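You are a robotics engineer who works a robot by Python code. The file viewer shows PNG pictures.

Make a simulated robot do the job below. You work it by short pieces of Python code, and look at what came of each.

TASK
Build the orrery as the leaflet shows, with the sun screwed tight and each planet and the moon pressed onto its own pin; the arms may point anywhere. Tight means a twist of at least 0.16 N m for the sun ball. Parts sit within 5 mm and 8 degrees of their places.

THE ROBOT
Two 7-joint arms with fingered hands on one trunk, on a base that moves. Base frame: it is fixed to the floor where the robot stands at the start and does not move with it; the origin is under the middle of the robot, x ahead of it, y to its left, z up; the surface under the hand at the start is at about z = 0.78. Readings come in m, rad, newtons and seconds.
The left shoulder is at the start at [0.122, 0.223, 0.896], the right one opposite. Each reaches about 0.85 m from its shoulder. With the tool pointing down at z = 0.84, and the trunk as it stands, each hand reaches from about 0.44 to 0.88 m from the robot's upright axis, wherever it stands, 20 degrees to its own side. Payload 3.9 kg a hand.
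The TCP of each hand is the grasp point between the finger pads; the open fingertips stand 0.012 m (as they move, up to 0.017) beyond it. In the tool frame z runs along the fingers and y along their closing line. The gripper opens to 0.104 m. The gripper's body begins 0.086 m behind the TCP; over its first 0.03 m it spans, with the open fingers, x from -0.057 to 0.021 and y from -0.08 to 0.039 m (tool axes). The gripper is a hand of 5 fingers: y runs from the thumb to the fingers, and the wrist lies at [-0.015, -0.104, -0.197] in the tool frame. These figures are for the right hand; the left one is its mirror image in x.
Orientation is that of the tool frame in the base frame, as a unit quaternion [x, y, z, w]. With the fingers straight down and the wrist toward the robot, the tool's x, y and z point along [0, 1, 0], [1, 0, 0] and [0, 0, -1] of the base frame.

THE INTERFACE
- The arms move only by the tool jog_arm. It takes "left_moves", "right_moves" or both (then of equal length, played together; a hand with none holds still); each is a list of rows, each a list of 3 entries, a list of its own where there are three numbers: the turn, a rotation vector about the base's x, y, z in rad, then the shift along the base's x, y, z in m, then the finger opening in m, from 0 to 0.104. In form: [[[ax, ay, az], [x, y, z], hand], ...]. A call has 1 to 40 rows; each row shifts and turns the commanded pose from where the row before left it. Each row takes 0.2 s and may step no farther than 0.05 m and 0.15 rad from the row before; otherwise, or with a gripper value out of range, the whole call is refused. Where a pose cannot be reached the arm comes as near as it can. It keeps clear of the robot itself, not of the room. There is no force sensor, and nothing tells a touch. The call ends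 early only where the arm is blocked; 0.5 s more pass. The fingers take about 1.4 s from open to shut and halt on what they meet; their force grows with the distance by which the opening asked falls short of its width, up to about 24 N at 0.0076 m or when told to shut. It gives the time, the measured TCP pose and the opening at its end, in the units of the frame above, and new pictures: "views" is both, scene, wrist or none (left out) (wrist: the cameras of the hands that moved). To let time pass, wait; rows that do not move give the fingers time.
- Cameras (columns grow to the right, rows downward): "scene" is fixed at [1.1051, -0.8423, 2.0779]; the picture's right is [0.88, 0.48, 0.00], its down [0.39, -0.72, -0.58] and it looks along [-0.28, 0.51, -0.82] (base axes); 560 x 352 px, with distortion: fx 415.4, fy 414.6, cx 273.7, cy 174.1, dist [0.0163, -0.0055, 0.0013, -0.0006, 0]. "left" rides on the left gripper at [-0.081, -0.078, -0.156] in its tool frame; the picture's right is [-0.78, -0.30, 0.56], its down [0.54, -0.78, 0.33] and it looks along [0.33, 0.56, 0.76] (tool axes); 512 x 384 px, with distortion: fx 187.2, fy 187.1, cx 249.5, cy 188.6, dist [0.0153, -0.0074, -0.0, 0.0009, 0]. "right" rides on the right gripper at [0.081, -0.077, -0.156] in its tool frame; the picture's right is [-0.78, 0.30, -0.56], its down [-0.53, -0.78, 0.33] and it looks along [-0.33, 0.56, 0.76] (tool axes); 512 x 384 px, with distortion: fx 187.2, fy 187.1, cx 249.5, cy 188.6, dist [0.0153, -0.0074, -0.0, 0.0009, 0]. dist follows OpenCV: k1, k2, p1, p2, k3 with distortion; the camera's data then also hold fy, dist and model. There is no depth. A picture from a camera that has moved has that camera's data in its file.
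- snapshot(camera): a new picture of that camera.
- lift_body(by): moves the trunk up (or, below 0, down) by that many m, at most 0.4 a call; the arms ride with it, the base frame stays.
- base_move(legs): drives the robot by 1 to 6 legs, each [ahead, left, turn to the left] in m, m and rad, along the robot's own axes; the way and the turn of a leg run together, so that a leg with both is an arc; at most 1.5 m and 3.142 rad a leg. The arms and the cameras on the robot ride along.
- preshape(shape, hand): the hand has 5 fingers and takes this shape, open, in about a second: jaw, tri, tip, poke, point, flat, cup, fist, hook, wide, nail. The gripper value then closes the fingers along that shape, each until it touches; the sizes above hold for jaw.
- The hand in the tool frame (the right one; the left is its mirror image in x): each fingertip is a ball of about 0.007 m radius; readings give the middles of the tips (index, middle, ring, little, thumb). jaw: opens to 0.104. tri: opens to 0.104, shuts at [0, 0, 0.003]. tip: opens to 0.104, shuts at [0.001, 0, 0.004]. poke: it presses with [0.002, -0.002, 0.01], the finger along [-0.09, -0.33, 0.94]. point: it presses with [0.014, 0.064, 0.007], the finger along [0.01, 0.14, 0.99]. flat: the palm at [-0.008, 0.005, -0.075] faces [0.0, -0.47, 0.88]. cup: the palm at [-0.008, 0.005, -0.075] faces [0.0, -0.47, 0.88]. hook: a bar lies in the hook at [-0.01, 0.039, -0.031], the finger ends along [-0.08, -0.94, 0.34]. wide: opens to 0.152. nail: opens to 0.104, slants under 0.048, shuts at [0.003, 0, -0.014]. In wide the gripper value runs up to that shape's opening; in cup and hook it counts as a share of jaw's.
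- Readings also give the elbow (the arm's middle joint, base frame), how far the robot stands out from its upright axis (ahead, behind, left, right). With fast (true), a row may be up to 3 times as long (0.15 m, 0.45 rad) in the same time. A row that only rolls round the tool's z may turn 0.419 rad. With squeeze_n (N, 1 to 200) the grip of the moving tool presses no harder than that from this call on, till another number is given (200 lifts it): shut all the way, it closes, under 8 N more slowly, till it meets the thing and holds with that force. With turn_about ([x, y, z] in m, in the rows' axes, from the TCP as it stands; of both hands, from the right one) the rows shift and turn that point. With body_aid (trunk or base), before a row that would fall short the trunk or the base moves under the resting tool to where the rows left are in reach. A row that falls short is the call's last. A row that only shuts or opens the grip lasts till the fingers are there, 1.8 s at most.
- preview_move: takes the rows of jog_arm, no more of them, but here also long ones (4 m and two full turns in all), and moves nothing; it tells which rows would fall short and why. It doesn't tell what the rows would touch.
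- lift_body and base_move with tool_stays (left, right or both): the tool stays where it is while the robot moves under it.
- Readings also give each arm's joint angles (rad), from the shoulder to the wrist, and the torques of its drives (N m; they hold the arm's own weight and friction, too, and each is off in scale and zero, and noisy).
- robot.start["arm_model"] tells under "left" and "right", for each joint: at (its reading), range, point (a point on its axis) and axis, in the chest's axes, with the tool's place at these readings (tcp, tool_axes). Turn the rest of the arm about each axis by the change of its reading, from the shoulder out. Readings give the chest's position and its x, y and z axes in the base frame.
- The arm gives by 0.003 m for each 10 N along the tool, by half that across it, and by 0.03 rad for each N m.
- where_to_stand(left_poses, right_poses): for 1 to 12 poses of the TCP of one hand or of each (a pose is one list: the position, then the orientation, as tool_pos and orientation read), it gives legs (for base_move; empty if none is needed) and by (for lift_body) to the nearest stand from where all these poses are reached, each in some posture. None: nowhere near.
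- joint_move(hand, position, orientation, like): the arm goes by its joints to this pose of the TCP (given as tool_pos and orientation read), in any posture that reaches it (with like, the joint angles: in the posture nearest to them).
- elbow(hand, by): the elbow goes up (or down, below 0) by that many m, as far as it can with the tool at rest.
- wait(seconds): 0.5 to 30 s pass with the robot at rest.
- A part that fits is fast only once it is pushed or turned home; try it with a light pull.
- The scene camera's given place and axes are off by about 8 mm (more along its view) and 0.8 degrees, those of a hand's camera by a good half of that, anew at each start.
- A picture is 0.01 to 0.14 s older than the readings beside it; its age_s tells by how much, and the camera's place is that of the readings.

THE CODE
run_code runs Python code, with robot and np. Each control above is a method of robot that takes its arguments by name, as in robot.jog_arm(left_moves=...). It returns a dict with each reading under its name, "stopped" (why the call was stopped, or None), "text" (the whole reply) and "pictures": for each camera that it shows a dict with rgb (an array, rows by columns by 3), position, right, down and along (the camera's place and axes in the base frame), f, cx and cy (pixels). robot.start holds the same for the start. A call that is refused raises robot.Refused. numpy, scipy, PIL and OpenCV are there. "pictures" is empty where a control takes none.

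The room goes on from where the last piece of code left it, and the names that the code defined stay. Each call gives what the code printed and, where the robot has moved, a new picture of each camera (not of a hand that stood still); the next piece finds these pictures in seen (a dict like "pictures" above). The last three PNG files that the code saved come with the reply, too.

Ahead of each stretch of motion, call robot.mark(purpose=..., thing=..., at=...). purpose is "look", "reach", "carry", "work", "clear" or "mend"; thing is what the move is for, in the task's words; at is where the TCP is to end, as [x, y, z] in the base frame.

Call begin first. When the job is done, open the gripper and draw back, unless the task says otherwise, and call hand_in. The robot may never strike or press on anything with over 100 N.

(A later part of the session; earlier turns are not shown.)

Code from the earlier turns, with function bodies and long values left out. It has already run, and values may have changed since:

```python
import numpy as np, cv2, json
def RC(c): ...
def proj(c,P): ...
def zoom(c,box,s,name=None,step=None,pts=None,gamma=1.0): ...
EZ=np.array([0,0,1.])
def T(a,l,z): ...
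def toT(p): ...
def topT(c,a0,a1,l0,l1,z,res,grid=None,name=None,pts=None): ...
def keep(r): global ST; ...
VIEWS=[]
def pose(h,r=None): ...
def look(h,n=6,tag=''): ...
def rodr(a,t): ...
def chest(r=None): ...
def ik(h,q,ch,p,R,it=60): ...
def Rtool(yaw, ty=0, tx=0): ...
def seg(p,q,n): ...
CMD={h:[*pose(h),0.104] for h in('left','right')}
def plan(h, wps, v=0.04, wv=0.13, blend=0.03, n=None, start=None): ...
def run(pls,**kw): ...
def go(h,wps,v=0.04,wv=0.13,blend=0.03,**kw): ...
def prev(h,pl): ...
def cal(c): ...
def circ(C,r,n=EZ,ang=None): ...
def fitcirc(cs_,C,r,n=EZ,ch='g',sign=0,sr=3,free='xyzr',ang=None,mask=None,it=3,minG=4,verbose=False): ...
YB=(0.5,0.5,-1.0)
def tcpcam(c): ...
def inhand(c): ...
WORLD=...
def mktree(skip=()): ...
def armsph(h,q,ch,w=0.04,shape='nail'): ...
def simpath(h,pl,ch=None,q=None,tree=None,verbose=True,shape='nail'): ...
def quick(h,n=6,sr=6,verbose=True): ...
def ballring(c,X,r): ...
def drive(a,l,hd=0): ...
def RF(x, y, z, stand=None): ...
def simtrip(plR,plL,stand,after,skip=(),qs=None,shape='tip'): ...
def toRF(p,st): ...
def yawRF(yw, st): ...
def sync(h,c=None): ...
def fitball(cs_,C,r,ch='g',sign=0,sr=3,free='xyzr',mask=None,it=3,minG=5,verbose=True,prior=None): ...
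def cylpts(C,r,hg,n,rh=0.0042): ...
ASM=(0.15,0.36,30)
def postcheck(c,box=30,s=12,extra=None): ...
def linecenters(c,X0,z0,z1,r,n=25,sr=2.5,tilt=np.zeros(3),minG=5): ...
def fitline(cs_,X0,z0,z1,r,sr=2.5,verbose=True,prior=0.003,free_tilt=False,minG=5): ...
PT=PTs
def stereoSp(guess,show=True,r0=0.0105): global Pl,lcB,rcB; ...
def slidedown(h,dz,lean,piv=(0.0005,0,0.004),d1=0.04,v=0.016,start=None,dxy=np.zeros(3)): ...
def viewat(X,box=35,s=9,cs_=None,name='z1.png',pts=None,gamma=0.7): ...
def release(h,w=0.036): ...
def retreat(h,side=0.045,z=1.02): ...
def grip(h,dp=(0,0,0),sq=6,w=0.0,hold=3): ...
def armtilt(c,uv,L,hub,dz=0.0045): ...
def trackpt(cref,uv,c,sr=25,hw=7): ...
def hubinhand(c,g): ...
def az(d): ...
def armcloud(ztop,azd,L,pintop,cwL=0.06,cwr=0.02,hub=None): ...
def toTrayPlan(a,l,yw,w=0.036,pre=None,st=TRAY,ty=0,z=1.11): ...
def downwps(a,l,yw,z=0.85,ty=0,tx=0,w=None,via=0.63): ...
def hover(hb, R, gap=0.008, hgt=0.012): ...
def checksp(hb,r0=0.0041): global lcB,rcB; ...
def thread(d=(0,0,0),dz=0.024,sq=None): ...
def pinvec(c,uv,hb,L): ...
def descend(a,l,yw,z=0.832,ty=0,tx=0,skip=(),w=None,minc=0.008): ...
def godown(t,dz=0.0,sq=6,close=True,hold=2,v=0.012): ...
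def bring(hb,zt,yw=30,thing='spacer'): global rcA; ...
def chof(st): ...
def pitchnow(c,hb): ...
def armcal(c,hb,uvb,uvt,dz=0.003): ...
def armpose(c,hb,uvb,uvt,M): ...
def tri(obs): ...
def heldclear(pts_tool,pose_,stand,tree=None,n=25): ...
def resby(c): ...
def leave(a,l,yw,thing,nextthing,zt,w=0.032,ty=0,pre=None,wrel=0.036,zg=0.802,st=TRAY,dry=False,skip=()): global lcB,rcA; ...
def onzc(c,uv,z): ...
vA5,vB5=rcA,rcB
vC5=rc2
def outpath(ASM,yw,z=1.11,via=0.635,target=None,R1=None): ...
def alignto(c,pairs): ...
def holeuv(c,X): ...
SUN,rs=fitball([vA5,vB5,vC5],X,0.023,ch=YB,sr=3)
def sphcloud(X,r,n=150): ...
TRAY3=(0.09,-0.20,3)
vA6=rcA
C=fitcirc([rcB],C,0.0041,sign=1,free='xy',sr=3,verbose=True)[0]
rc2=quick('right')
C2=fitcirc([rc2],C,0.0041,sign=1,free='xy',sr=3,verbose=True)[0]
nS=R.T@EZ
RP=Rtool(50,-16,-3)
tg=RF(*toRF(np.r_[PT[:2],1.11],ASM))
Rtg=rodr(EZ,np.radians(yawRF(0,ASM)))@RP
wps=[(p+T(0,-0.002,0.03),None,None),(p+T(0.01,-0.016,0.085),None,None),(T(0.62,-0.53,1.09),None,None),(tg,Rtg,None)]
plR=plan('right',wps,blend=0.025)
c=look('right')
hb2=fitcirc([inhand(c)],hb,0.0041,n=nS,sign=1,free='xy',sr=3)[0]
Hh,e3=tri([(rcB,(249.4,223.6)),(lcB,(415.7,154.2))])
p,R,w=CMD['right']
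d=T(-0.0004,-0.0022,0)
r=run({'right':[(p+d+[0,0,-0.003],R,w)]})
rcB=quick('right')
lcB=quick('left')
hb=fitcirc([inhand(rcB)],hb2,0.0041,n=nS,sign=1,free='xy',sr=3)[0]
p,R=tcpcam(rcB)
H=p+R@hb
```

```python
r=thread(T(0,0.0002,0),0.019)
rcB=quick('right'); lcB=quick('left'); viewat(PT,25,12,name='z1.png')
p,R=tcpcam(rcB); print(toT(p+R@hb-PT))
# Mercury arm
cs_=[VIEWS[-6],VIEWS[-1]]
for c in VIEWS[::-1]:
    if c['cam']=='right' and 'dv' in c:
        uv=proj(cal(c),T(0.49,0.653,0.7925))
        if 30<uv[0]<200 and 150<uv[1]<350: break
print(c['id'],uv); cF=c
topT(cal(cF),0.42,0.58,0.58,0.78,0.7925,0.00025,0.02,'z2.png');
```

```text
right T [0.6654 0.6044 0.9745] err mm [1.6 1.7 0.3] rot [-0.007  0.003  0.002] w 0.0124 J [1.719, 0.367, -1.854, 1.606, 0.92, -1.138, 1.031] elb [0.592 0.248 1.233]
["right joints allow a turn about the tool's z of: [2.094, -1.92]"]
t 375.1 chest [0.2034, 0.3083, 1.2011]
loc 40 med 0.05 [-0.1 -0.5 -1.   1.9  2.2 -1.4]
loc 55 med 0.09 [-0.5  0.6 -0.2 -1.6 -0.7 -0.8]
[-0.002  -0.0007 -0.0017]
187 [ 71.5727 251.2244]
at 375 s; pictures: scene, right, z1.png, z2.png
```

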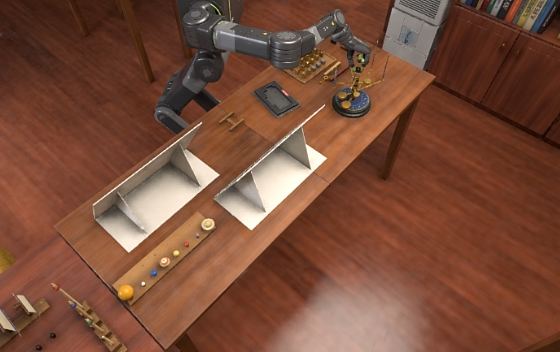

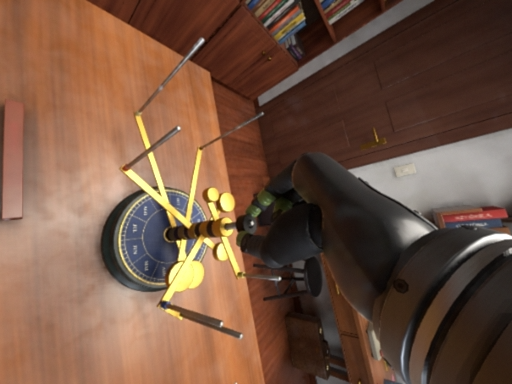

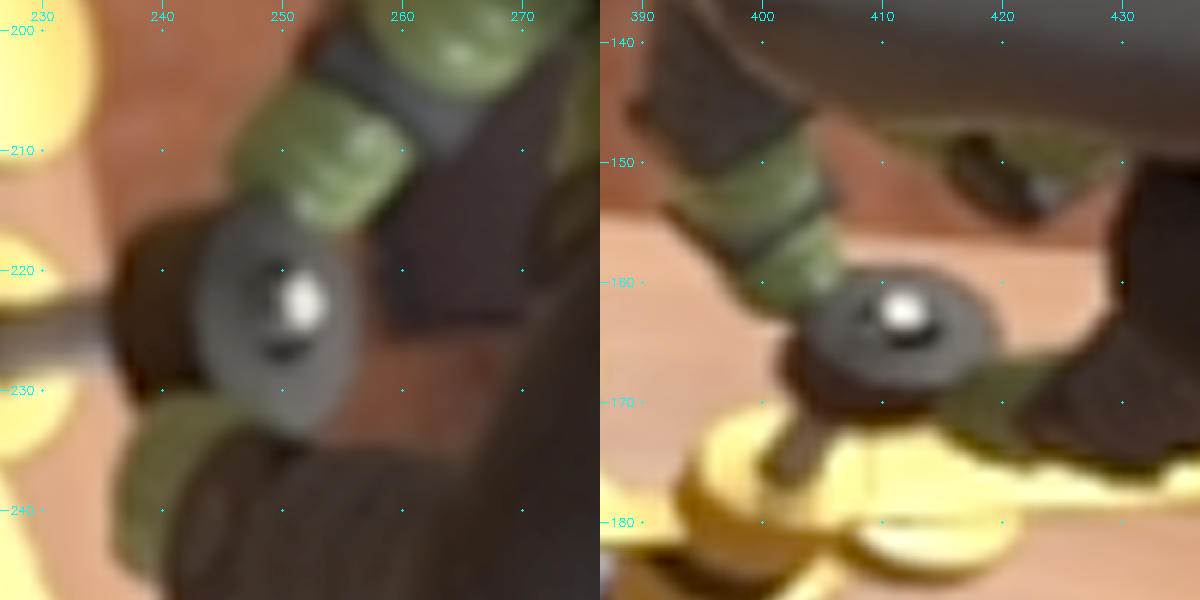

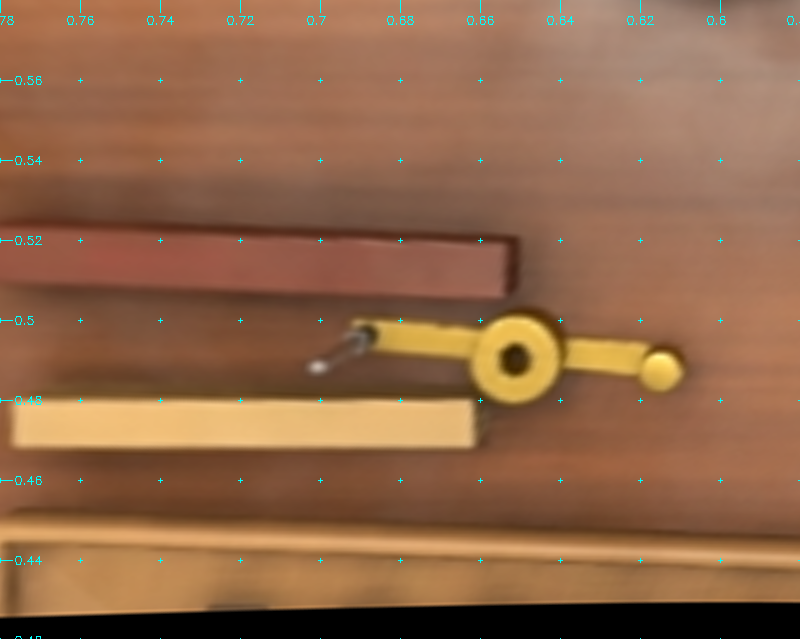

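```python
pl=slidedown('right',0.0242,14,d1=0.02,v=0.012,piv=(-0.0005,0,0.005),dxy=T(0.0008,0.0003,0))
simpath('right',pl,tree=mktree(('post','base')),shape='tip')
r=run({'right':pl})
rcB=quick('right'); lcB=quick('left')
viewat(np.r_[PT[:2],0.945],30,10,pts=circ(np.r_[PT[:2],0.949],0.0107)[0][::6])
HF=fitcirc([cF,lcB],T(0.4905,0.651,0.7925),0.0038,sign=1,free='xyz',sr=2,verbose=True)[0]
CW=fitcirc([cF,lcB],T(0.4872,0.615,0.7925),0.005,sign=-1,free='xyzr',sr=2,verbose=True)[0]
viewat(HF,45,7,cs_=[cF,lcB],name='z2.png',pts=np.r_[circ(CW,0.005)[0][::9],circ(HF,0.0108)[0][::6]])
```

```text
sim right 5 err 0.0000 lim 0.73(j3) tips:8 curl:28 thenar:33 body:46 roll:56 [ 1.62  0.48 -1.8   1.58  0.99 -0.92  1.  ] [0.597 0.212 1.206]
right T [0.6669 0.6042 0.9517] err mm [1.4 1.9 1.4] rot [-0.001  0.001 -0.003] w 0.013 J [1.62, 0.476, -1.785, 1.585, 0.984, -0.935, 1.002] elb [0.601 0.213 1.202]
["right joints allow a turn about the tool's z of: [2.269, -1.745]"]
t 376.5 chest [0.2032, 0.3082, 1.201]
loc 41 med 0.05 [ 1.   0.3 -0.5  1.   1.  -1.8]
loc 55 med 0.08 [ 0.2  0.8  0.2  1.   1.  -2.6]
circ [0.4898 0.6514 0.7921] r 0.0038 tilt [0. 0.] n [72, 72] med 0.10
circ [0.4867 0.6152 0.7906] r 0.0047 tilt [0. 0.] n [72, 72] med 0.09
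at 376 s; pictures: scene, right, z1.png, z2.png
```

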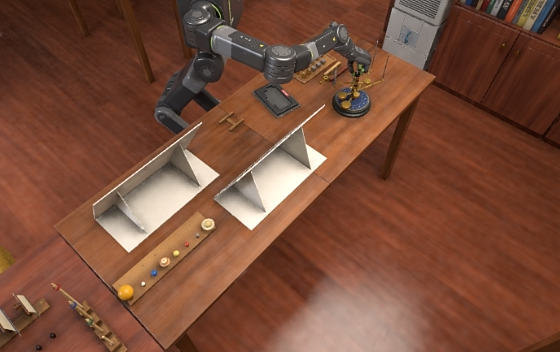

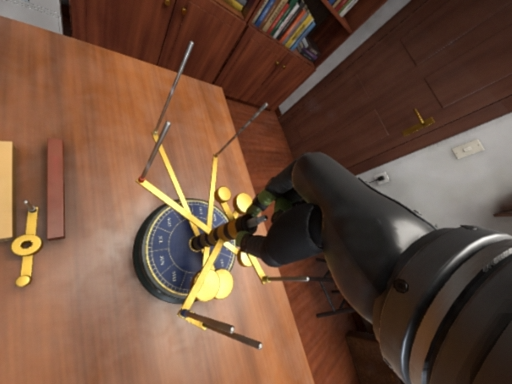

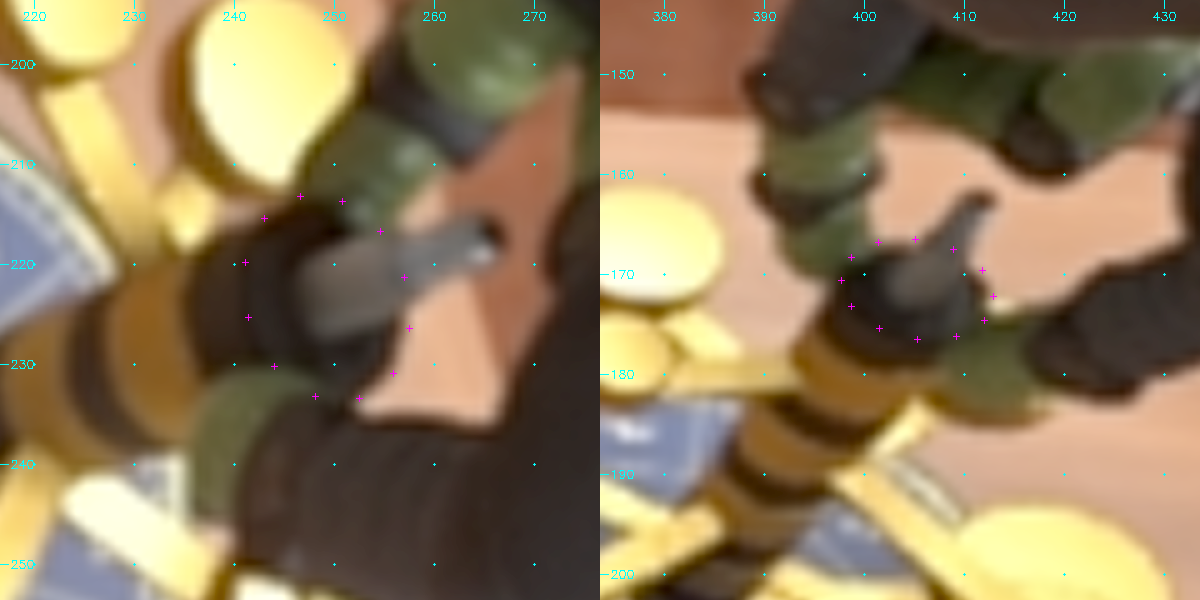

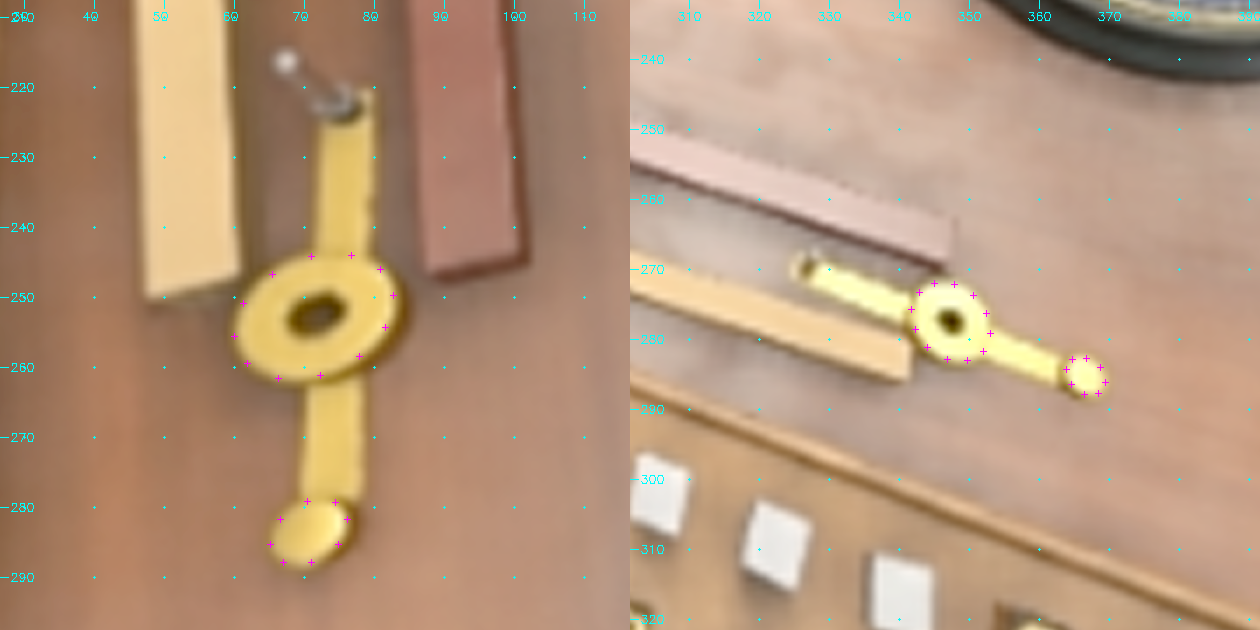

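```python
def selfclear(pl,h='right',q=None,qo=None,ch=None):
    o='left' if h=='right' else 'right'; ch=ch or chest(); q=np.array(ST[h+'_joint angles'] if q is None else q); qo=np.array(ST[o+'_joint angles'] if qo is None else qo)
    So=armsph(o,qo,ch,0.03,'nail'); best=(9,)
    for p,R,w in pl:
        q,e=ik(h,q,ch,p,R,20)
        for k,(P,r_) in armsph(h,q,ch,w,'tip').items():
            for k2,(P2,r2) in So.items():
                d=np.linalg.norm(P[:,None]-P2[None],axis=2).min()-r_-r2
                if d<best[0]: best=(round(float(d),3),k,k2,np.round(toT(p),2))
    print('self',best)
WORLD['sticks']=np.vstack([seg(T(a0,l0,0.7925),T(a1,0.78,0.7925),30) for a0,l0,a1 in ((0.506,0.653,0.51),(0.52,0.653,0.524),(0.468,0.661,0.468),(0.48,0.661,0.48))]); OT=mktree()
p,R,w=CMD['right']; ywF=8; RFq=Rtool(ywF)
G=np.r_[CW[:2],0.7925]
wps=[(p+[0,0,0.04],None,None),(p+T(-0.01,0,0.075),None,None),(T(0.50,0.61,1.01),Rtool(ywF+10),0.026),(G+[0,0,0.10],RFq,None),(G+[0,0,0.02],None,None)]
plR=release('right')+plan('right',wps,start=(p,R,0.036),blend=0.025)
plR+=[(G+[0,0,z],RFq,0.026) for z in (0.012,0.007,0.004)]
simpath('right',plR,tree=mktree(('post',)),shape='tip'); selfclear(plR); prev('right',plR)
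simpath('right',plR[5:],tree=mktree(('post',)),shape='tip')
print(toT(pose('left')[0]),np.round(toT(pose('left')[1].T).T,2) if False else [np.round(toT(pose('left')[1][:,i]),2) for i in range(3)],toT(cal(lcB)['position']))
```

```text
sim right 17 err 0.0001 lim 0.37(j6) tips:12 curl:28 thenar:27 body:46 roll:56 [ 1.38 -0.01 -2.01  1.57  0.78 -1.51  2.21] [0.534 0.355 1.122]
self (0.058, 'cam', 'tips', array([0.49, 0.61, 0.94]))
every row is in reach
sim right 12 err 0.0001 lim 0.34(j6) tips:12 curl:39 thenar:39 body:73 [ 1.35  0.   -1.98  1.57  0.75 -1.53  2.19] [0.534 0.351 1.115]
[0.4629 0.7826 1.0968] [array([-0.57,  0.75, -0.35]), array([ 0.8,  0.6, -0. ]), array([ 0.21, -0.28, -0.94])] [0.4174 0.7209 1.2745]
at 376 s; pictures: scene
```

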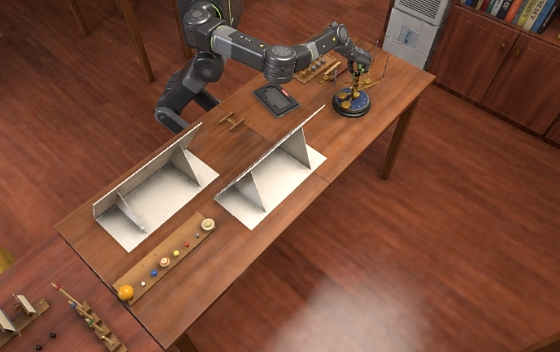

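```python
robot.mark(purpose='reach',thing='Mercury arm',at=[float(x) for x in G])
r=run({'right':plR},squeeze_n=200)
rcB=quick('right')
C=fitcirc([rcB],CW,0.0047,sign=-1,free='xy',sr=4,verbose=True)[0]
p,R=tcpcam(rcB); t=(C-p)@R; print(t,toT(p),rcB['tips'][[0,4]])
viewat(C,50,7,cs_=[rcB],pts=circ(C,0.0047)[0][::9])
```

```text
right T [0.4896 0.6164 0.7973] err mm [3.  1.3 0.8] rot [-0.006  0.     0.004] w 0.0237 J [1.384, -0.012, -2.007, 1.574, 0.784, -1.508, 2.211] elb [0.538 0.353 1.126]
["right joints allow a turn about the tool's z of: [1.571, -1.745]"]
t 381.3 chest [0.2042, 0.3093, 1.1996]
loc 56 med 0.17 [ 0.3  0.1  0.4  2.9  1.  -0.9]
circ [0.4861 0.6151 0.7906] r 0.0047 tilt [0. 0.] n [72] med 0.31
[-0.0014 -0.0019  0.0055] [0.4877 0.6168 0.7961] [[ 0.0002  0.0202  0.0047]
 [ 0.0003 -0.0202  0.0026]]
at 381 s; pictures: scene, right, z1.png
```

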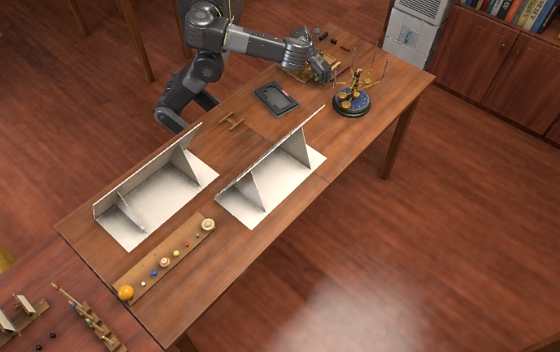

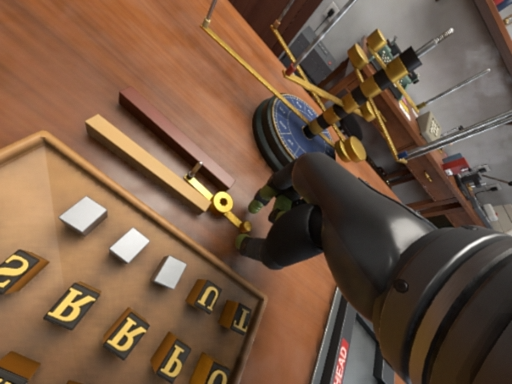

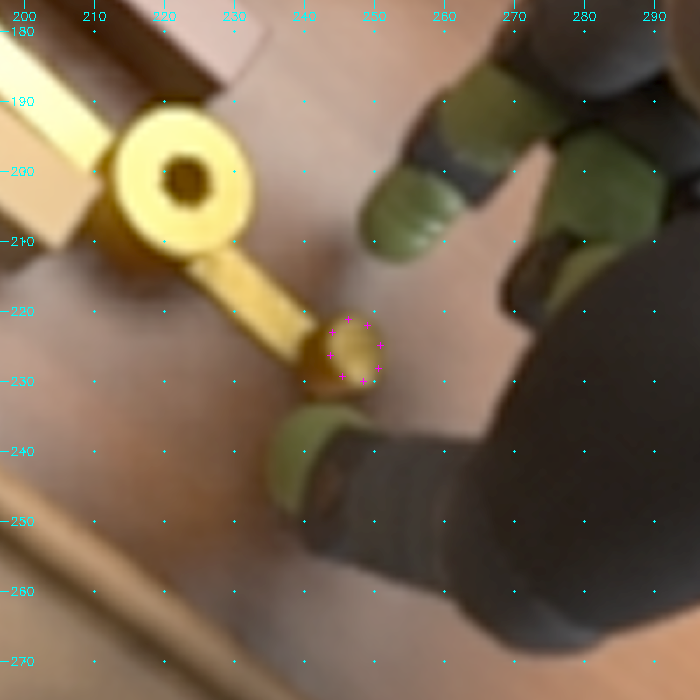

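```python
p,R,w=CMD['right']; d=R@np.array([-0.0003,-0.0012,0.0033]); u=az(85)
robot.mark(purpose='work',thing='Mercury arm',at=[float(x) for x in p+d-0.025*u])
r=run({'right':[(p+d,R,w),(p+d,R,0.0),(p+d,R,0.0)]+[(p+d-s*u,R,0.0) for s in (0.004,0.012,0.02,0.025)]},squeeze_n=5)
rcB=quick('right')
H2=fitcirc([rcB],HF-0.025*u,0.0038,sign=1,free='xy',sr=4,verbose=True)[0]
viewat(H2,50,7,cs_=[rcB],pts=circ(H2,0.0108)[0][::9])
```

```text
right T [0.4843 0.5916 0.7948] err mm [0.9 1.8 1.6] rot [-0.003  0.     0.004] w 0.0039 J [1.384, 0.038, -2.035, 1.672, 0.757, -1.527, 2.267] elb [0.544 0.342 1.125]
["right joints allow a turn about the tool's z of: [1.396, -4.189]"]
t 383.6 chest [0.2042, 0.3088, 1.2026]
loc 61 med 0.17 [-1.4 -1.1  0.5  1.9 -0.5 -0.2]
circ [0.4866 0.6279 0.7921] r 0.0038 tilt [0. 0.] n [72] med 0.28
at 384 s; pictures: scene, right, z1.png
```

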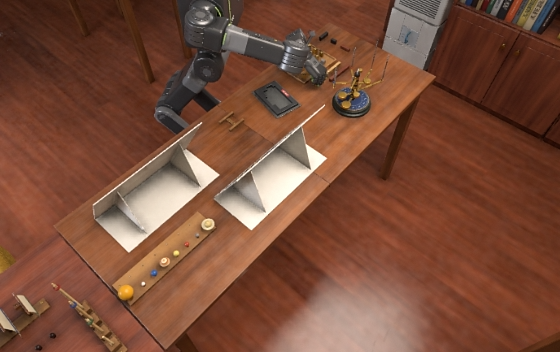

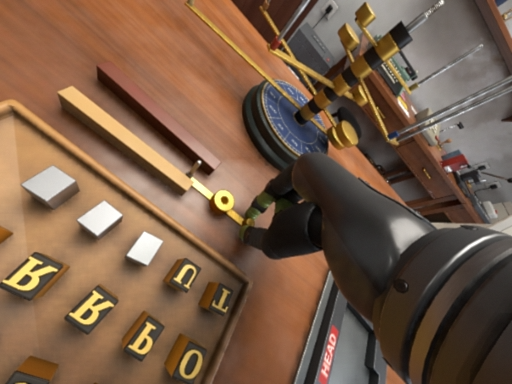

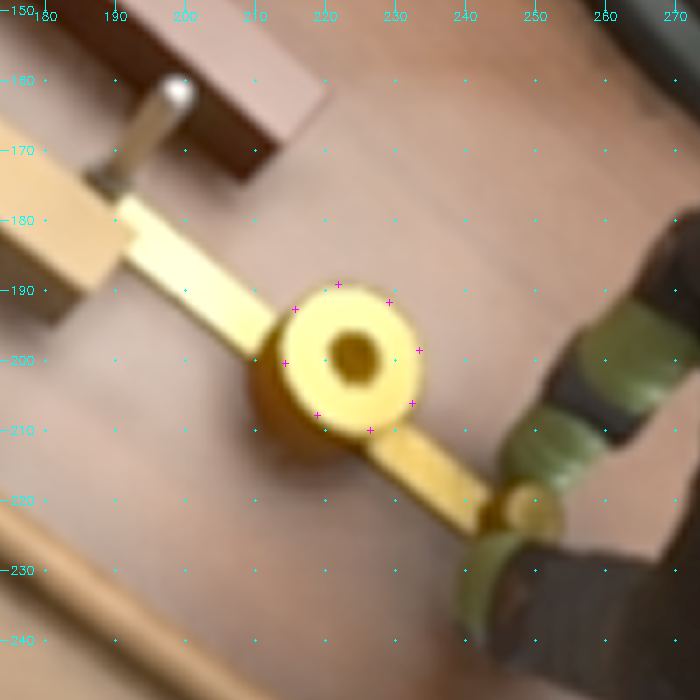

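```python
p,R,w=CMD['right']; pc,Rc=tcpcam(rcB)
d=(np.r_[H2[:2],0.7930]+Rc@np.array([0.0008,0.0003,0]))-pc; print(toT(d))
robot.mark(purpose='reach',thing='Mercury arm',at=[float(x) for x in p+d])
up=np.array([0,0,0.003])
r=run({'right':[(p,R,0.033)]+[(p+d*s+up*k,R,0.033) for s,k in ((0.2,0.7),(0.55,1),(0.88,0.6),(1,0))]},squeeze_n=200)
rcB=quick('right')
hb=hubinhand(rcB,np.array([-0.0008,0,0.0009])); print(hb, toT(tcpcam(rcB)[0]), rcB['tips'][[0,4]])
zoom(rcB,(195,170,305,280),7,'z1.png',10,gamma=0.7);
```

```text
[0.0029 0.0361 0.    ]
right T [0.4888 0.6275 0.7932] err mm [ 2.6  1.5 -0. ] rot [-0.006  0.003  0.004] w 0.0325 J [1.339, -0.026, -1.965, 1.522, 0.752, -1.524, 2.166] elb [0.531 0.358 1.112]
["right joints allow a turn about the tool's z of: [1.396, -1.745]"]
t 386.2 chest [0.2042, 0.3089, 1.2022]
loc 47 med 0.21 [-1.2 -0.2  0.1  1.7  1.  -2.9]
[-0.0002 -0.0009  0.0009] [0.4867 0.6271 0.7932] [[ 0.      0.0239  0.004 ]
 [-0.0001 -0.0253  0.0031]]
at 386 s; pictures: scene, right, z1.png
```

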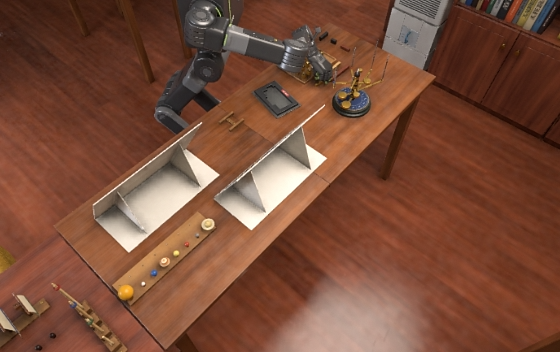

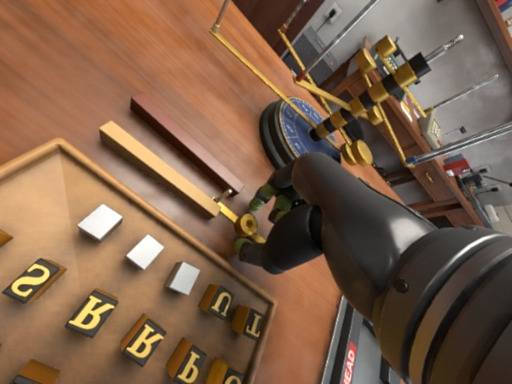

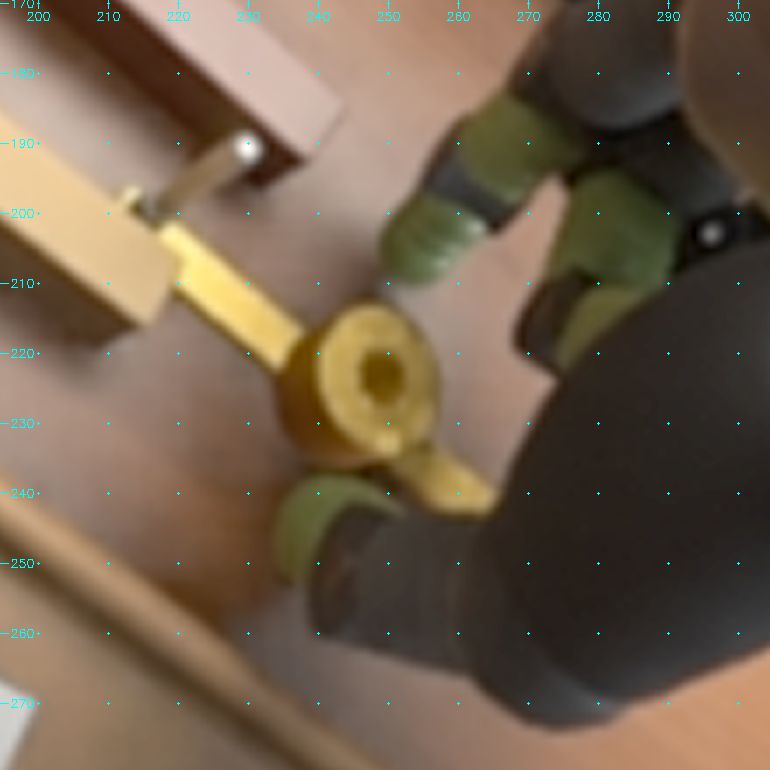

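```python
p,R,w=CMD['right']; d=R@np.array([0.0004,0,0.0003])
r=run({'right':[(p+d,R,0.0)]*4},squeeze_n=7)
rc0=quick('right'); hb=hubinhand(rc0,hb); print(hb,rc0['tips'][[0,4]])
zoom(rc0,(195,170,305,280),7,'z2.png',10,gamma=0.7)
p,R,w=CMD['right']; RP=Rtool(30); tgt=hover(hb,RP,0.007)
wps=[(p+[0,0,0.03],None,None),(T(0.50,0.615,1.0),None,None),(T(0.58,0.607,1.03),Rtool(20),None),(tgt+[0,0,0.025],RP,None),(tgt,None,None)]
plR=[(p+[0,0,0.004],R,0.0)]+plan('right',wps,blend=0.02,start=(p+[0,0,0.004],R,0.0))
simpath('right',plR[2:],tree=mktree(('post',)),shape='tip'); selfclear(plR); prev('right',plR)
ptsF=np.array([[0.041,0.009,0.012],[-0.038,-0.009,0.012],[0,0,0.013]]); print(min(OT.query(p+ptsF@R.T)[0].min() for p,R,w in plR[3:-2]))
```

```text
right T [0.4865 0.6265 0.7941] err mm [0.3 0.2 1.2] rot [-0.006  0.003  0.004] w 0.0175 J [1.337, -0.028, -1.967, 1.52, 0.75, -1.522, 2.168] elb [0.531 0.356 1.11 ]
["right joints allow a turn about the tool's z of: [1.396, -1.745]"]
t 388.1 chest [0.2041, 0.3091, 1.2022]
loc 45 med 0.18 [ 0.  -0.9  1.1  1.8  2.8 -1.7]
[-0.0005 -0.0008  0.0009] [[ 0.0015  0.0139  0.0039]
 [ 0.0001 -0.0178  0.0033]]
sim right 11 err 0.0000 lim 0.26(j6) tips:44 curl:47 thenar:72 body:75 [ 1.65  0.41 -1.69  1.55  1.01 -1.24  1.28] [0.594 0.237 1.219]
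self (0.042, 'cam', 'tips', array([0.5 , 0.62, 0.96]))
every row is in reach
0.03279151295231745
at 388 s; pictures: scene, right, z2.png
```

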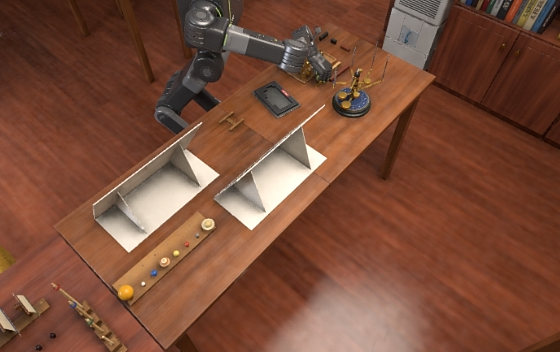

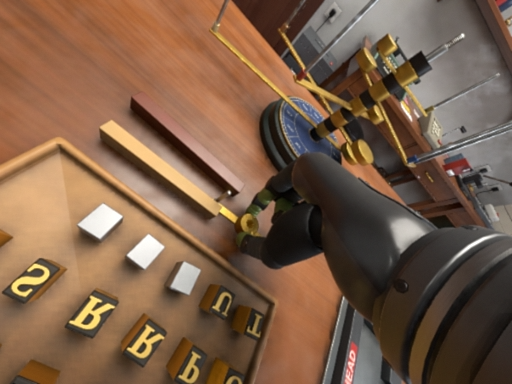

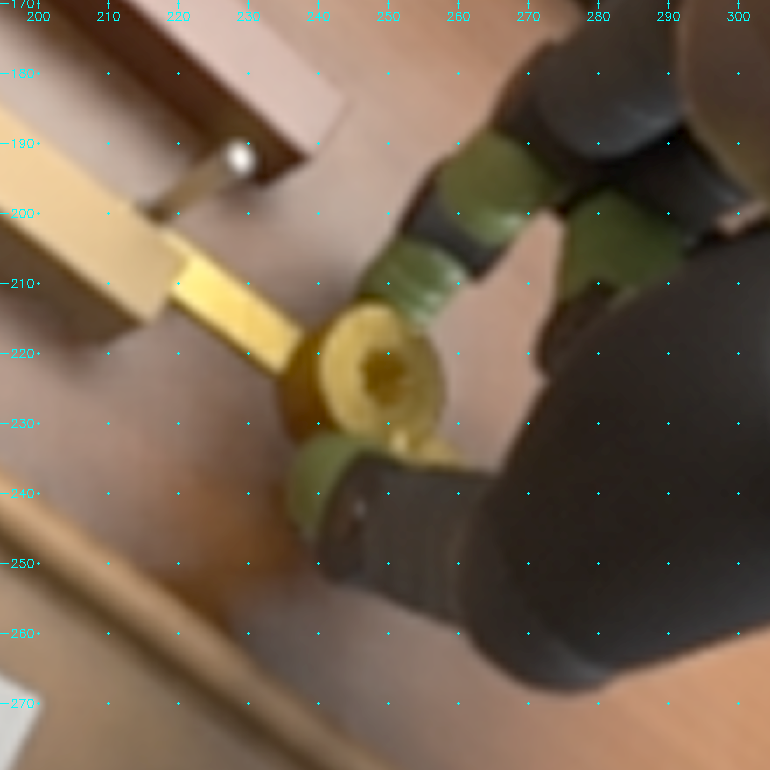

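```python
robot.mark(purpose='carry',thing='Mercury arm',at=[float(x) for x in np.r_[PT[:2],0.962]])
r=run({'right':plR})
hb,H=checksp(hb,0.0038)
zoom(rcB,(195,170,305,280),7,'z2.png',10,gamma=0.7);
```

```text
right T [0.6682 0.6048 0.9955] err mm [1.9 0.8 0.7] rot [-0.004  0.001 -0.004] w 0.0178 J [1.665, 0.401, -1.681, 1.552, 1.021, -1.264, 1.279] elb [0.592 0.237 1.215]
["right joints allow a turn about the tool's z of: [1.745, -2.094]"]
t 391.1 chest [0.2061, 0.3094, 1.1974]
loc 33 med 0.07 [ 0.6 -0.5 -0.7 -0.   1.5  0.3]
loc 57 med 0.07 [-0.2  0.2 -0.2 -0.5  0.9 -2.3]
in hand [ 0.0001 -0.0003  0.0009] hole-tip [0.0002 0.0009 0.0188] cmd-cam [-0.0001 -0.0002  0.0002]
at 391 s; pictures: scene, right, z1.png, z2.png
```

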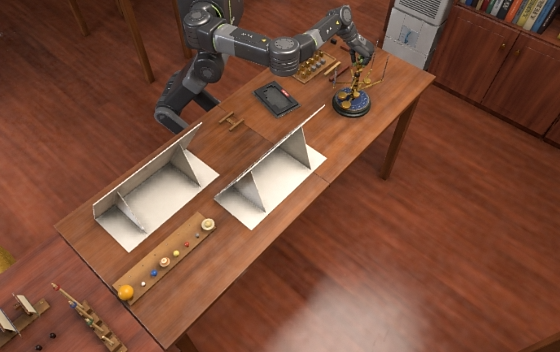

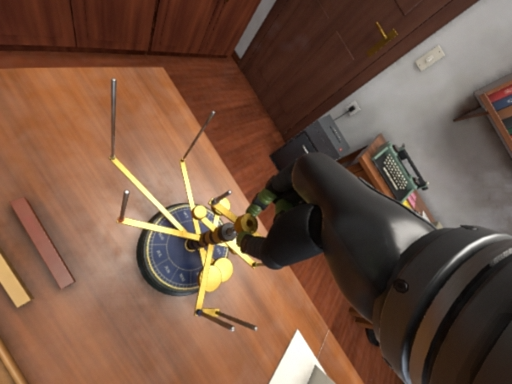

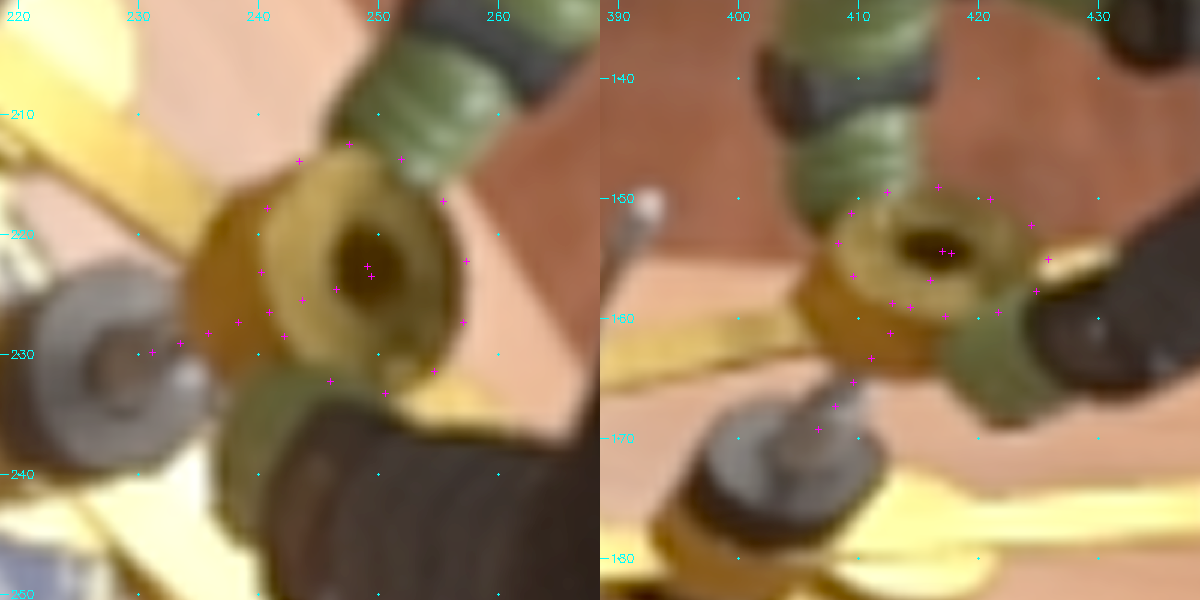

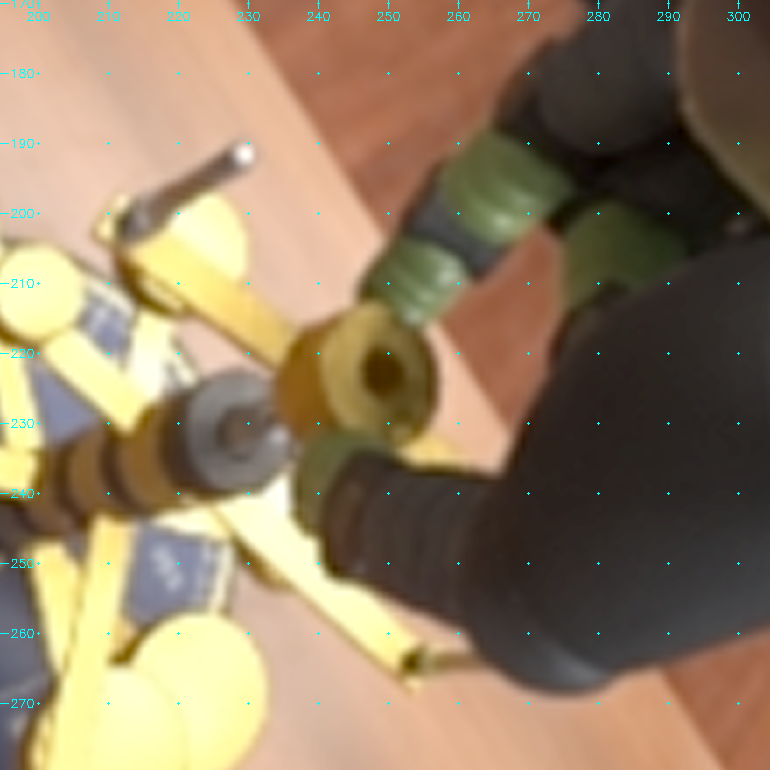

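```python
p,R,w=CMD['right']; d=T(-0.0001,-0.001,0)
r=run({'right':[(p+d-[0,0,z],R,w) for z in (0.002,0.006,0.010,0.014,0.019,0.024,0.029,0.0325)]})
rcB=quick('right'); lcB=quick('left')
viewat(np.r_[PT[:2],0.96],30,10,pts=circ(np.r_[PT[:2],0.9615],0.0107)[0][::6]); print(toT(tcpcam(rcB)[0]))
```

```text
right T [0.6684 0.6053 0.9631] err mm [2.1 2.3 0.8] rot [-0.004  0.001 -0.004] w 0.0185 J [1.609, 0.396, -1.698, 1.543, 0.962, -1.23, 1.306] elb [0.595 0.239 1.2  ]
["right joints allow a turn about the tool's z of: [1.745, -2.094]"]
t 393.0 chest [0.2056, 0.3089, 1.1974]
loc 35 med 0.06 [-0.  -0.2  0.3  2.4  0.9 -1.7]
loc 56 med 0.09 [-0.  -0.3 -0.2 -1.1  0.4 -2.1]
[0.6662 0.6046 0.9632]
at 393 s; pictures: scene, right, z1.png
```

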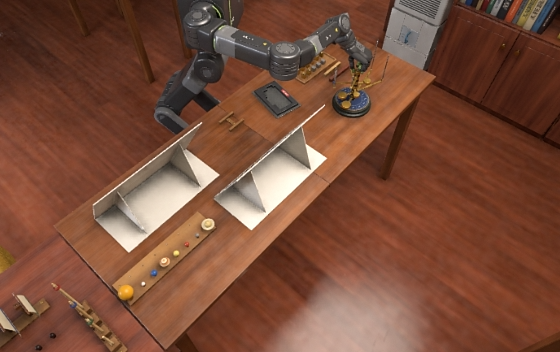

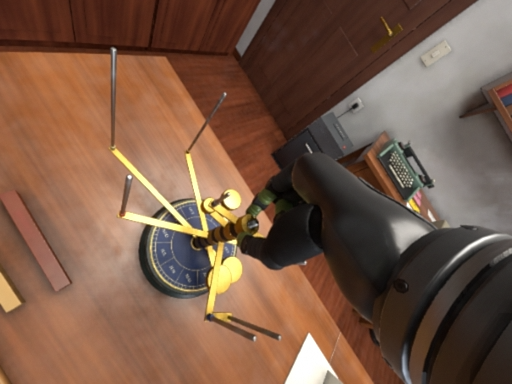

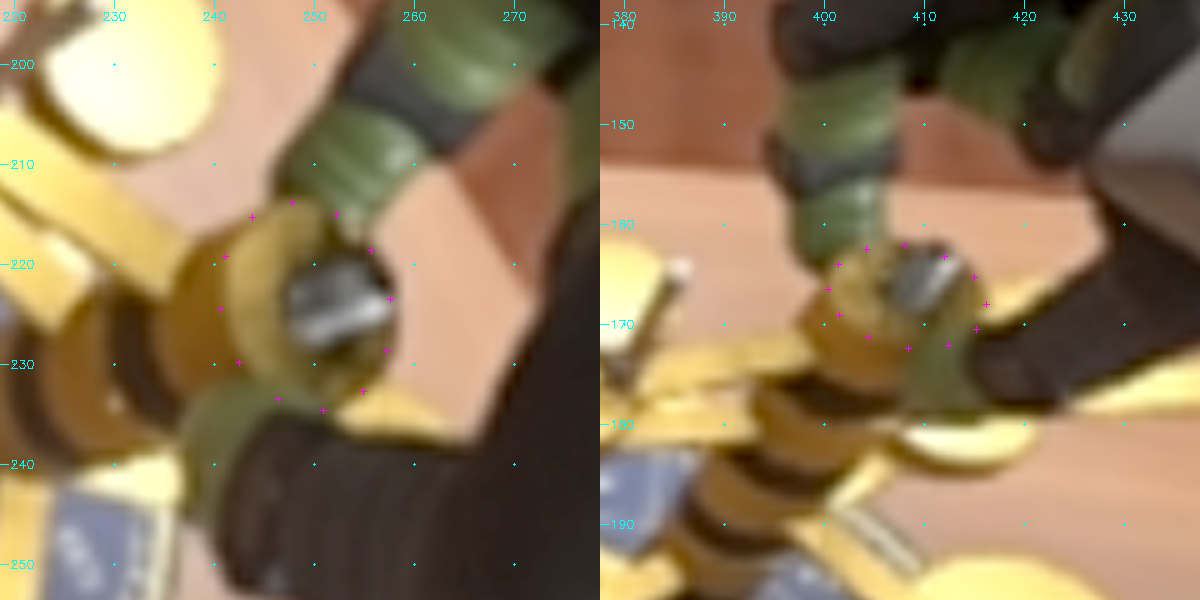

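```python
p,R,w=CMD['right']
WORLD['F']=armcloud(0.962,107,0.04,0.991,0.036,0.005); OT=mktree()
pre=[(p+[0,0,0.03],None,None),(p+[0,0,0.07],None,None)]
st=TRAY3; ywS=5
tg=RF(*toRF(np.r_[SUN[:2],1.11],st)); p1=pre[-1][0]; mid=p1+(tg-p1)*0.25; mid[2]=1.11
wps=pre+[(mid,None,None),(tg,Rtool(yawRF(ywS,st)),0.06)]
plR=release('right')+plan('right',wps,start=(p,R,0.036)); print(toT(tg))
ch,q,o=simtrip(plR,None,st,{'right':[(SUN+[0,0,0.004],Rtool(ywS),0.065)]},skip=('sun',)); prev('right',plR)
robot.mark(purpose='clear',thing='Mercury arm',at=[float(x) for x in tg])
r=run({'right':plR},squeeze_n=200); assert not r['stopped']
lcB=quick('left'); lcFull=lcB
o=fitcirc([lcB],np.r_[PT[:2],0.962],0.0108,sign=-1,free='z',sr=3,verbose=True)
viewat(np.r_[PT[:2],0.95],40,12,cs_=[lcB],name='z3.png')
rcFull=quick('right')
```

```text
[0.7976 0.3195 1.11  ]
sim right 13 err 0.0000 lim 0.65(j6) tips:6 curl:11 thenar:42 body:50 roll:71 [ 1.82  1.13 -1.53  1.62  1.39 -1.23  0.49] [0.552 0.008 1.234]
drive right tips:75 tcp [ 0.65  -0.535  1.11 ]
drive left  tcp [0.566 0.03  1.099]
sim right 9 err 0.0000 lim 0.81(j6) fore:61 wrist:51 tips:38 curl:64 body:56 roll:56 cam:58 [ 1.35  1.08 -1.73  1.56  0.99 -0.66  0.76] [ 0.299 -0.691  1.153]
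every row is in reach
right T [0.7984 0.3217 1.1106] err mm [0.8 2.1 0.6] rot [-0.     0.003 -0.001] w 0.0598 J [1.799, 1.119, -1.524, 1.621, 1.375, -1.23, 0.503] elb [0.553 0.006 1.24 ]
["right joints allow a turn about the tool's z of: [2.443, -1.745]"]
t 397.7 chest [0.2042, 0.3068, 1.2044]
loc 55 med 0.10 [-0.3 -0.7 -0.5  1.9  1.2 -1.5]
circ [0.6659 0.6032 0.9613] r 0.0108 tilt [0. 0.] n [70] med 0.11
loc 37 med 0.07 [-0.3 -1.4  0.4 -0.5  2.4 -0.4]
at 398 s; pictures: scene, right, z3.png
```

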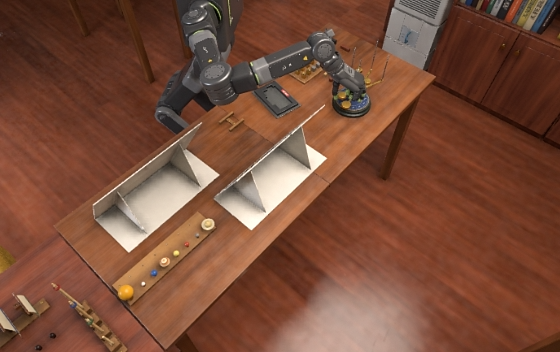

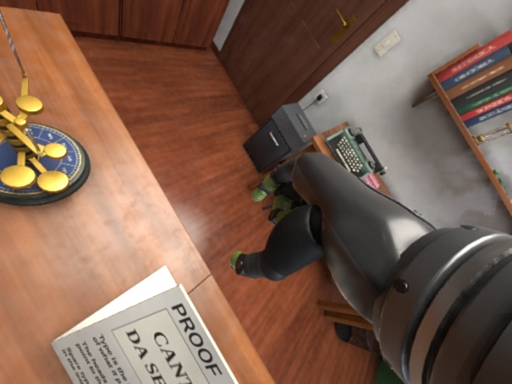

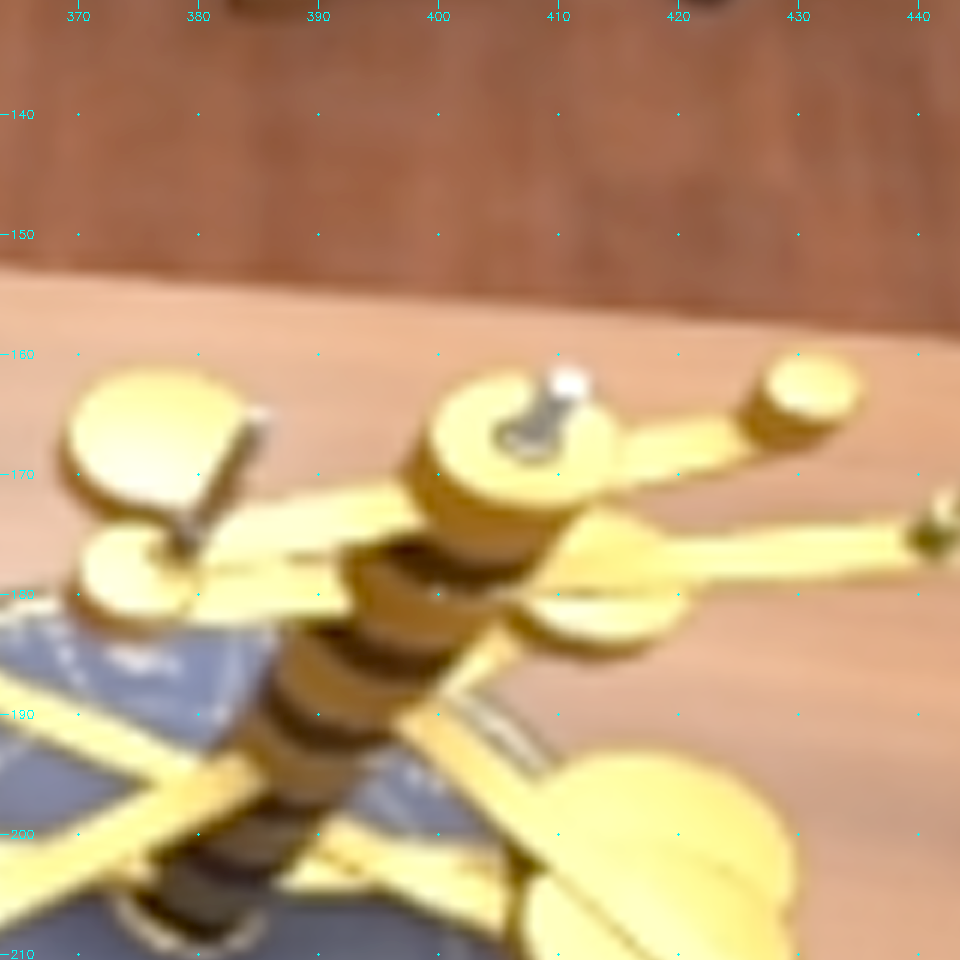

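```python
robot.mark(purpose='reach',thing='sun ball',at=[float(x) for x in SUN])
r=drive(*TRAY3); assert not r['stopped']
r=keep(robot.preshape(shape='tri',hand='right')); print(r['right_width'],np.array(r['right_fingertips']),r['clock']); CMD['right'][2]=float(r['right_width'])
rcA=quick('right'); sync('right',rcA); vA7=rcA
X,r_=fitball([rcA],SUN,0.022,ch=YB,sr=3,free='xy')
X,r_=fitball([vA5,vB5,vC5,vA6,rcA],SUN,0.022,ch=YB,sr=2)
uv=np.round(proj(cal(rcA),SUN)); zoom(rcA,(uv[0]-40,uv[1]-40,uv[0]+40,uv[1]+40),8,'z1.png',10,pts=ballring(rcA,X,r_));
```

```text
leg [-0.217 -0.524 -0.48 ] now [ 0.0939 -0.2044  0.    ] hd 3.8 None
left [0.5659 0.0299 1.0998] err [ 1.1 -4.8  3. ] [-0.002 -0.001  0.007] 0.03
right [ 0.6601 -0.5307  1.1104] err [2.  1.8 0.4] [0.005 0.004 0.001] 0.0598
t 401.4 chest [0.0185, -0.2198, 1.2047]
0.0968 [[ 0.0078  0.058   0.0032]
 [-0.0089  0.0556  0.0042]
 [-0.0245 -0.0079 -0.0559]
 [-0.0374 -0.008  -0.0622]
 [ 0.0004 -0.0582  0.0026]] 402.3
few 0
ball [ 0.6511 -0.5377  0.8383] r 0.0220 n [72] med 0.27
ball [ 0.6501 -0.5358  0.838 ] r 0.0214 n [72, 51, 57, 72, 72] med 0.28
at 402 s; pictures: scene, right, left, z1.png
```

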